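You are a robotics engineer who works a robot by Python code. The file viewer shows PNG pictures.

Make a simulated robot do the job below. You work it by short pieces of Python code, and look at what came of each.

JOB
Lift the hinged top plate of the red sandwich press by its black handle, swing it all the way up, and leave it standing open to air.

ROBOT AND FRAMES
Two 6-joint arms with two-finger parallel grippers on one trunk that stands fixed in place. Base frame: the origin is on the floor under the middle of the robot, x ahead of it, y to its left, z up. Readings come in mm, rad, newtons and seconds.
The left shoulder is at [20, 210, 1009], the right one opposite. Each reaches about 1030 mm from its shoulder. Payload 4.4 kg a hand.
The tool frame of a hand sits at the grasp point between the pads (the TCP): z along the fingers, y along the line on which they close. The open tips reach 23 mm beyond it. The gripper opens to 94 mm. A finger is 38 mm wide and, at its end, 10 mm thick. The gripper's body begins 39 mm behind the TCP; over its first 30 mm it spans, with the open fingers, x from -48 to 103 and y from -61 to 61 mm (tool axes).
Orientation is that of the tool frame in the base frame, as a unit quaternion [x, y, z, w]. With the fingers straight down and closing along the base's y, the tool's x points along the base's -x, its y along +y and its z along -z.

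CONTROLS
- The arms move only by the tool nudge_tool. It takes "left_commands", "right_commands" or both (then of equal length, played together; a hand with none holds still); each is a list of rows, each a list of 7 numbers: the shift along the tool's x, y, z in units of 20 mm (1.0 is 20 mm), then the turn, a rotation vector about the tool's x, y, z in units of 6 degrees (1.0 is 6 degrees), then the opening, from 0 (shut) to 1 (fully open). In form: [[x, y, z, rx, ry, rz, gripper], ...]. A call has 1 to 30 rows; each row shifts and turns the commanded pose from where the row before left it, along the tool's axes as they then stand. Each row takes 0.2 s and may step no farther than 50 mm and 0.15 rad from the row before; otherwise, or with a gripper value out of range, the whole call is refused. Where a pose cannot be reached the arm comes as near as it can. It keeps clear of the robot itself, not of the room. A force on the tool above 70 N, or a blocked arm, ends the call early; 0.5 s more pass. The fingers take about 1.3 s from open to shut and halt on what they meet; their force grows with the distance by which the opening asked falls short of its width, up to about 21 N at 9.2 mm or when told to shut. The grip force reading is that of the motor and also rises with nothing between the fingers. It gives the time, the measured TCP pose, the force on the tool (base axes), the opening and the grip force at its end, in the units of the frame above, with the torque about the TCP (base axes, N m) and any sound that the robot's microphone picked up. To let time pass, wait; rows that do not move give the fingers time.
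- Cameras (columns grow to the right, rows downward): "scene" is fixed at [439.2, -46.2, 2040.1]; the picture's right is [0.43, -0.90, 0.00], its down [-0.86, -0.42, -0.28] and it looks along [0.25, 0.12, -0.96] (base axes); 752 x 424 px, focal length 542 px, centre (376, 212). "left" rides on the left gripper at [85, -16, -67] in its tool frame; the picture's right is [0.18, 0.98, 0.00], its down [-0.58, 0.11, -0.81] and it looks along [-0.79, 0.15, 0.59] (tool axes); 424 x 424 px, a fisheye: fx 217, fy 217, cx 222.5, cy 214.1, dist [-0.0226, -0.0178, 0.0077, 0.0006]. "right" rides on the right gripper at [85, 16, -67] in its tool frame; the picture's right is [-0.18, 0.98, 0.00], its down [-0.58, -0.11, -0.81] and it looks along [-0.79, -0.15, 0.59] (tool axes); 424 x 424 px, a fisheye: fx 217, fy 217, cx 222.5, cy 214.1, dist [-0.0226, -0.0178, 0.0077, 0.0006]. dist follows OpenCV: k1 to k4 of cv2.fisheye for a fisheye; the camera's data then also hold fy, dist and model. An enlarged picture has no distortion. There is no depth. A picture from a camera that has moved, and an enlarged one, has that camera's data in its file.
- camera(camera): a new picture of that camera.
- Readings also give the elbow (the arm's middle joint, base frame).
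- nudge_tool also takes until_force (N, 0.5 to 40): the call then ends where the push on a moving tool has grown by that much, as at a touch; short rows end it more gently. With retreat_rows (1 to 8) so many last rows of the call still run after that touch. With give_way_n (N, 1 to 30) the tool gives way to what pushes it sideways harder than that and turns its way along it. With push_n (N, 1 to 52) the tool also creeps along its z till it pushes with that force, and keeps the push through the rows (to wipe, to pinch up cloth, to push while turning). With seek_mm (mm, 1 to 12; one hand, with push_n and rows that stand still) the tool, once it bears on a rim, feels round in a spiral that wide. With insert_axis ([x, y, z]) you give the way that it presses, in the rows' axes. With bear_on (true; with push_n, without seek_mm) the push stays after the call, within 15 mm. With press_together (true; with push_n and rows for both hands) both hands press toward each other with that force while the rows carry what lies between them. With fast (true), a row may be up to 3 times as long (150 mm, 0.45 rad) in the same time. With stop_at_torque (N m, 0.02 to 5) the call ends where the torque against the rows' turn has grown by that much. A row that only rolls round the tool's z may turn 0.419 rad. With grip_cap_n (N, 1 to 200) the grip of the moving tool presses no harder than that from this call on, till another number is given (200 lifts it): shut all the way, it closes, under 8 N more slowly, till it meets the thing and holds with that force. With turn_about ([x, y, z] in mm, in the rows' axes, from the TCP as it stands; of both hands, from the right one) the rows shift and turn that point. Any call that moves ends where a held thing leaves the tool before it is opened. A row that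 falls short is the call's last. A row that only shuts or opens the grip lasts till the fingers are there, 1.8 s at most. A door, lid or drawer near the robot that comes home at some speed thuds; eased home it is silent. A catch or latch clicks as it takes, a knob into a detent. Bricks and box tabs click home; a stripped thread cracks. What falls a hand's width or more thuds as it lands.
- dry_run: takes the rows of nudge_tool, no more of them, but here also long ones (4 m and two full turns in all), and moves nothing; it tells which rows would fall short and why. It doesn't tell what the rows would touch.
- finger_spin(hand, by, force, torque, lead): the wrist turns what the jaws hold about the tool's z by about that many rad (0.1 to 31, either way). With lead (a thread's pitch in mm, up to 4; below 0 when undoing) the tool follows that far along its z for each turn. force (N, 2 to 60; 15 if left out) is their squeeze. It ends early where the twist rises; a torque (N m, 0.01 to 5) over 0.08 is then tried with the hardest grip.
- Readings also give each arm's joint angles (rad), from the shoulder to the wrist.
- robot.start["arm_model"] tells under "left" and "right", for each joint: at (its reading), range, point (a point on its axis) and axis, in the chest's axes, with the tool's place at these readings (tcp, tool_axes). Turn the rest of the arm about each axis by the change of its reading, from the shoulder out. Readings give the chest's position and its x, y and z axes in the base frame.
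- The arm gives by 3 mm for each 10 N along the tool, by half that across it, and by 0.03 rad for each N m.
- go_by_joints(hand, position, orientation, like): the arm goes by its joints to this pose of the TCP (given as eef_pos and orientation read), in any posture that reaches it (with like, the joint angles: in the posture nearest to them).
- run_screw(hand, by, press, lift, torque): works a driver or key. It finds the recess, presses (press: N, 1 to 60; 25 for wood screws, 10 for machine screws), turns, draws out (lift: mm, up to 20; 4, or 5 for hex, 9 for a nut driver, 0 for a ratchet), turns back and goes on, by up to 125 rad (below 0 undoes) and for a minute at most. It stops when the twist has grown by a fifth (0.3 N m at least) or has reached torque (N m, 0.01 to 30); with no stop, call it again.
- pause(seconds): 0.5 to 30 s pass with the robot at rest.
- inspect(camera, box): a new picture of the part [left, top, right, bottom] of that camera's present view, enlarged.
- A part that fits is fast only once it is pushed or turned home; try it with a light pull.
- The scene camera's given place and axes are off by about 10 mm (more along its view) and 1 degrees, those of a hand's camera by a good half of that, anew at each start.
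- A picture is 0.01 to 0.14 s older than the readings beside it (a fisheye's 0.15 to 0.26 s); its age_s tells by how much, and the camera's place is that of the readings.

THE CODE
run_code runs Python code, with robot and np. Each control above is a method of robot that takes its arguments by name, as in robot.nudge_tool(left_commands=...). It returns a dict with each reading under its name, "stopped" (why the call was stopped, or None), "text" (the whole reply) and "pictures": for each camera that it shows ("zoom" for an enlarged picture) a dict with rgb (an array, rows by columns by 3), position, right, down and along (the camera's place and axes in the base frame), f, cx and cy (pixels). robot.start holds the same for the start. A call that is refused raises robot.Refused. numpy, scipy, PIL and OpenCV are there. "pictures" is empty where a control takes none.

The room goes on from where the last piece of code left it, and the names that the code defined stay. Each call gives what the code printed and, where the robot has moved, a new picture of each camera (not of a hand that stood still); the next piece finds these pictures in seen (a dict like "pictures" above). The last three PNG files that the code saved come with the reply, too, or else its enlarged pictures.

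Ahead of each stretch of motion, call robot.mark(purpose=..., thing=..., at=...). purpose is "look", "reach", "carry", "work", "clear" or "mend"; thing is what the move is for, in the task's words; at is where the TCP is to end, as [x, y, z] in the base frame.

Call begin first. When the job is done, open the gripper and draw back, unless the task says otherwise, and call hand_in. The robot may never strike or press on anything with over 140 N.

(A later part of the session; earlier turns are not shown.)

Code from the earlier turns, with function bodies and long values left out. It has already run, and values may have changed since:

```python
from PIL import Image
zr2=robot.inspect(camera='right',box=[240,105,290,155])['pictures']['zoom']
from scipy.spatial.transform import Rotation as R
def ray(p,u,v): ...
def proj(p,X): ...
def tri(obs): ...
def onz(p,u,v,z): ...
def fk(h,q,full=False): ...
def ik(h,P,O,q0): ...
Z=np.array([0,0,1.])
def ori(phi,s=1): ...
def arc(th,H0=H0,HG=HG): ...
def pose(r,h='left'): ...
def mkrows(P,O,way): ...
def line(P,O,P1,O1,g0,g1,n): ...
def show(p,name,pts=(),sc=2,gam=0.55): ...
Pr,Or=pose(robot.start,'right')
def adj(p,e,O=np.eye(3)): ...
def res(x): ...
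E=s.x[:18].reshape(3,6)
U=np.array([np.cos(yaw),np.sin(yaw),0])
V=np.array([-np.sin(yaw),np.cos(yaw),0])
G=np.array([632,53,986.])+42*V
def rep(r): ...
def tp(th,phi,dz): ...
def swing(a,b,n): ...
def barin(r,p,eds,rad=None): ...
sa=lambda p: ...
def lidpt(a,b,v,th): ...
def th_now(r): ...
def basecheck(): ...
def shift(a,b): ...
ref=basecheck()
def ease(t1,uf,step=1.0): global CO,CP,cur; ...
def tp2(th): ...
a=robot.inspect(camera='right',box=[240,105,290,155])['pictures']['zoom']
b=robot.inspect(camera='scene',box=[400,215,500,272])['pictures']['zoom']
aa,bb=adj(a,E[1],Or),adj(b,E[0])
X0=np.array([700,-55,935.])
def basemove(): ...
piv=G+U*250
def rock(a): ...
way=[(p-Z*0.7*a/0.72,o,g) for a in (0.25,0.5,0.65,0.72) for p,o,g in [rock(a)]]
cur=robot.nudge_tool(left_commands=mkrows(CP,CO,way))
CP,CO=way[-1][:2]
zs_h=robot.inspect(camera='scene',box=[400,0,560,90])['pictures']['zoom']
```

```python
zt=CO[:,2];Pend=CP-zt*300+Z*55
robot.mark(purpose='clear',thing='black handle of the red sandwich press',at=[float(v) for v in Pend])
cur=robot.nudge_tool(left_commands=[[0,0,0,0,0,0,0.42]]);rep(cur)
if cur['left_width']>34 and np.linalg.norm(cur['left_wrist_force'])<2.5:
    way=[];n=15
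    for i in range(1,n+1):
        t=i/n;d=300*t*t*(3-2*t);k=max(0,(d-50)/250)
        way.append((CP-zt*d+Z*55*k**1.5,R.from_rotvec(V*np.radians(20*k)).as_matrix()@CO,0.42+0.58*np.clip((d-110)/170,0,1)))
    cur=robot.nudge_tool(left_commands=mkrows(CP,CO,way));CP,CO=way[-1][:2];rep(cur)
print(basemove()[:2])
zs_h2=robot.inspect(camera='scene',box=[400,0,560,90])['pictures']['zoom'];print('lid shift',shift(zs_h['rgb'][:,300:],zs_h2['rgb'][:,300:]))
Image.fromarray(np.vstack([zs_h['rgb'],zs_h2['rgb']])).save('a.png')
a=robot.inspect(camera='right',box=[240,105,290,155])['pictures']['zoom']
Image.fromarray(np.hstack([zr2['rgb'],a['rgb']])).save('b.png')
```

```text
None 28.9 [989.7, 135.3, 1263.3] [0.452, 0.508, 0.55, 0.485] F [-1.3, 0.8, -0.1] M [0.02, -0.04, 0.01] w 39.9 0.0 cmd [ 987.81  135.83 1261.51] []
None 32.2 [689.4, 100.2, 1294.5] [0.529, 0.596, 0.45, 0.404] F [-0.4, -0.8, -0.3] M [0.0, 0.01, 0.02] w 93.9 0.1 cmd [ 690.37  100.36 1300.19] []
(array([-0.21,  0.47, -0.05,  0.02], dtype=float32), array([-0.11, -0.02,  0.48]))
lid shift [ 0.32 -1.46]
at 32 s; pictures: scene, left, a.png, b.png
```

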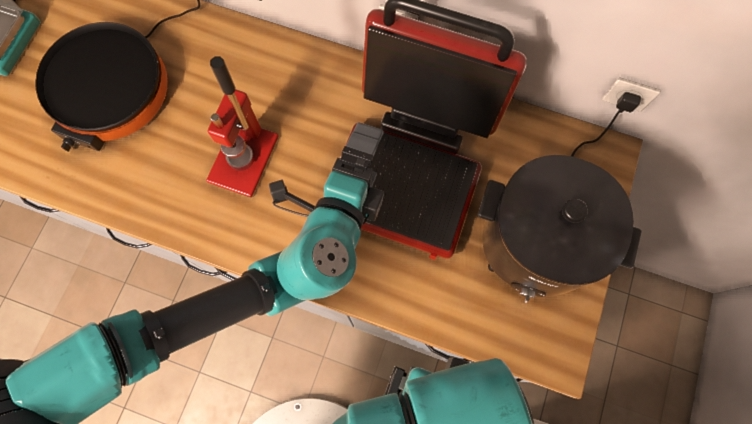

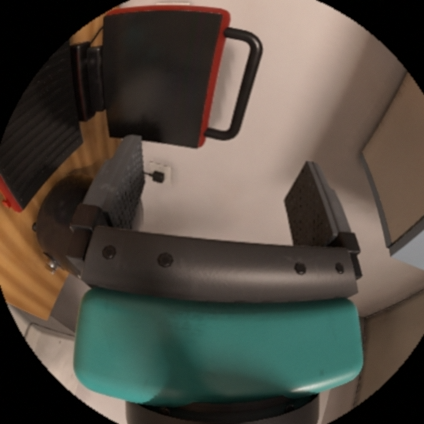

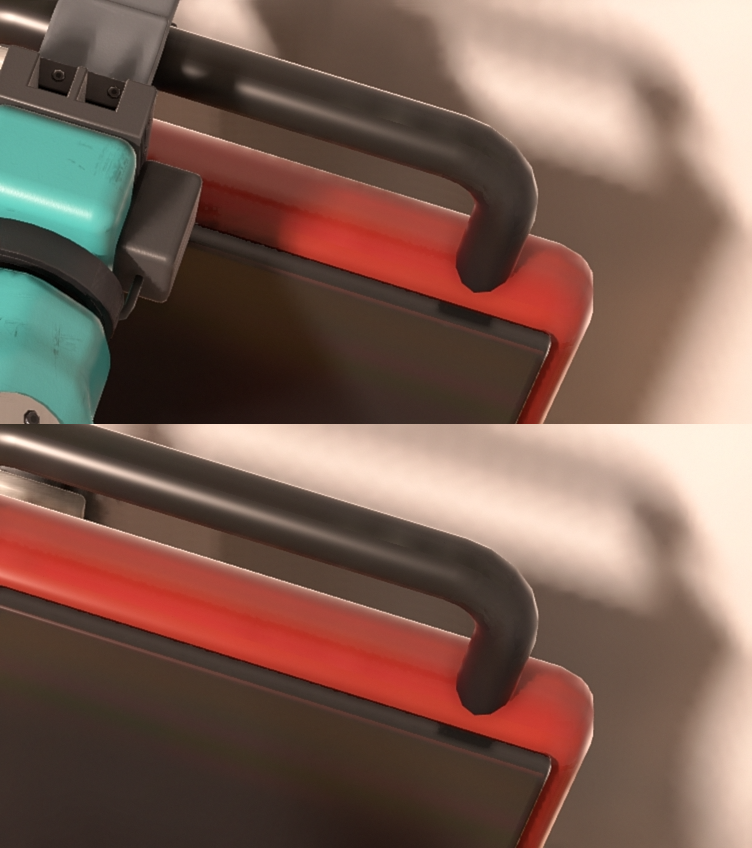

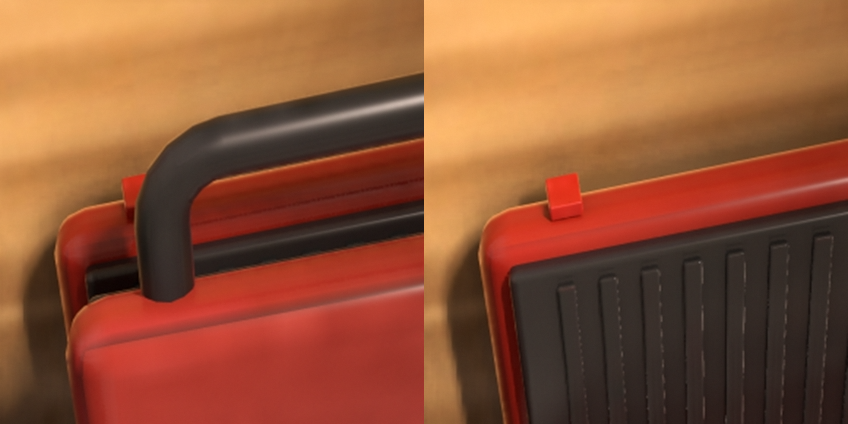

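Request:
hand_in()

```text
Handed in.
```

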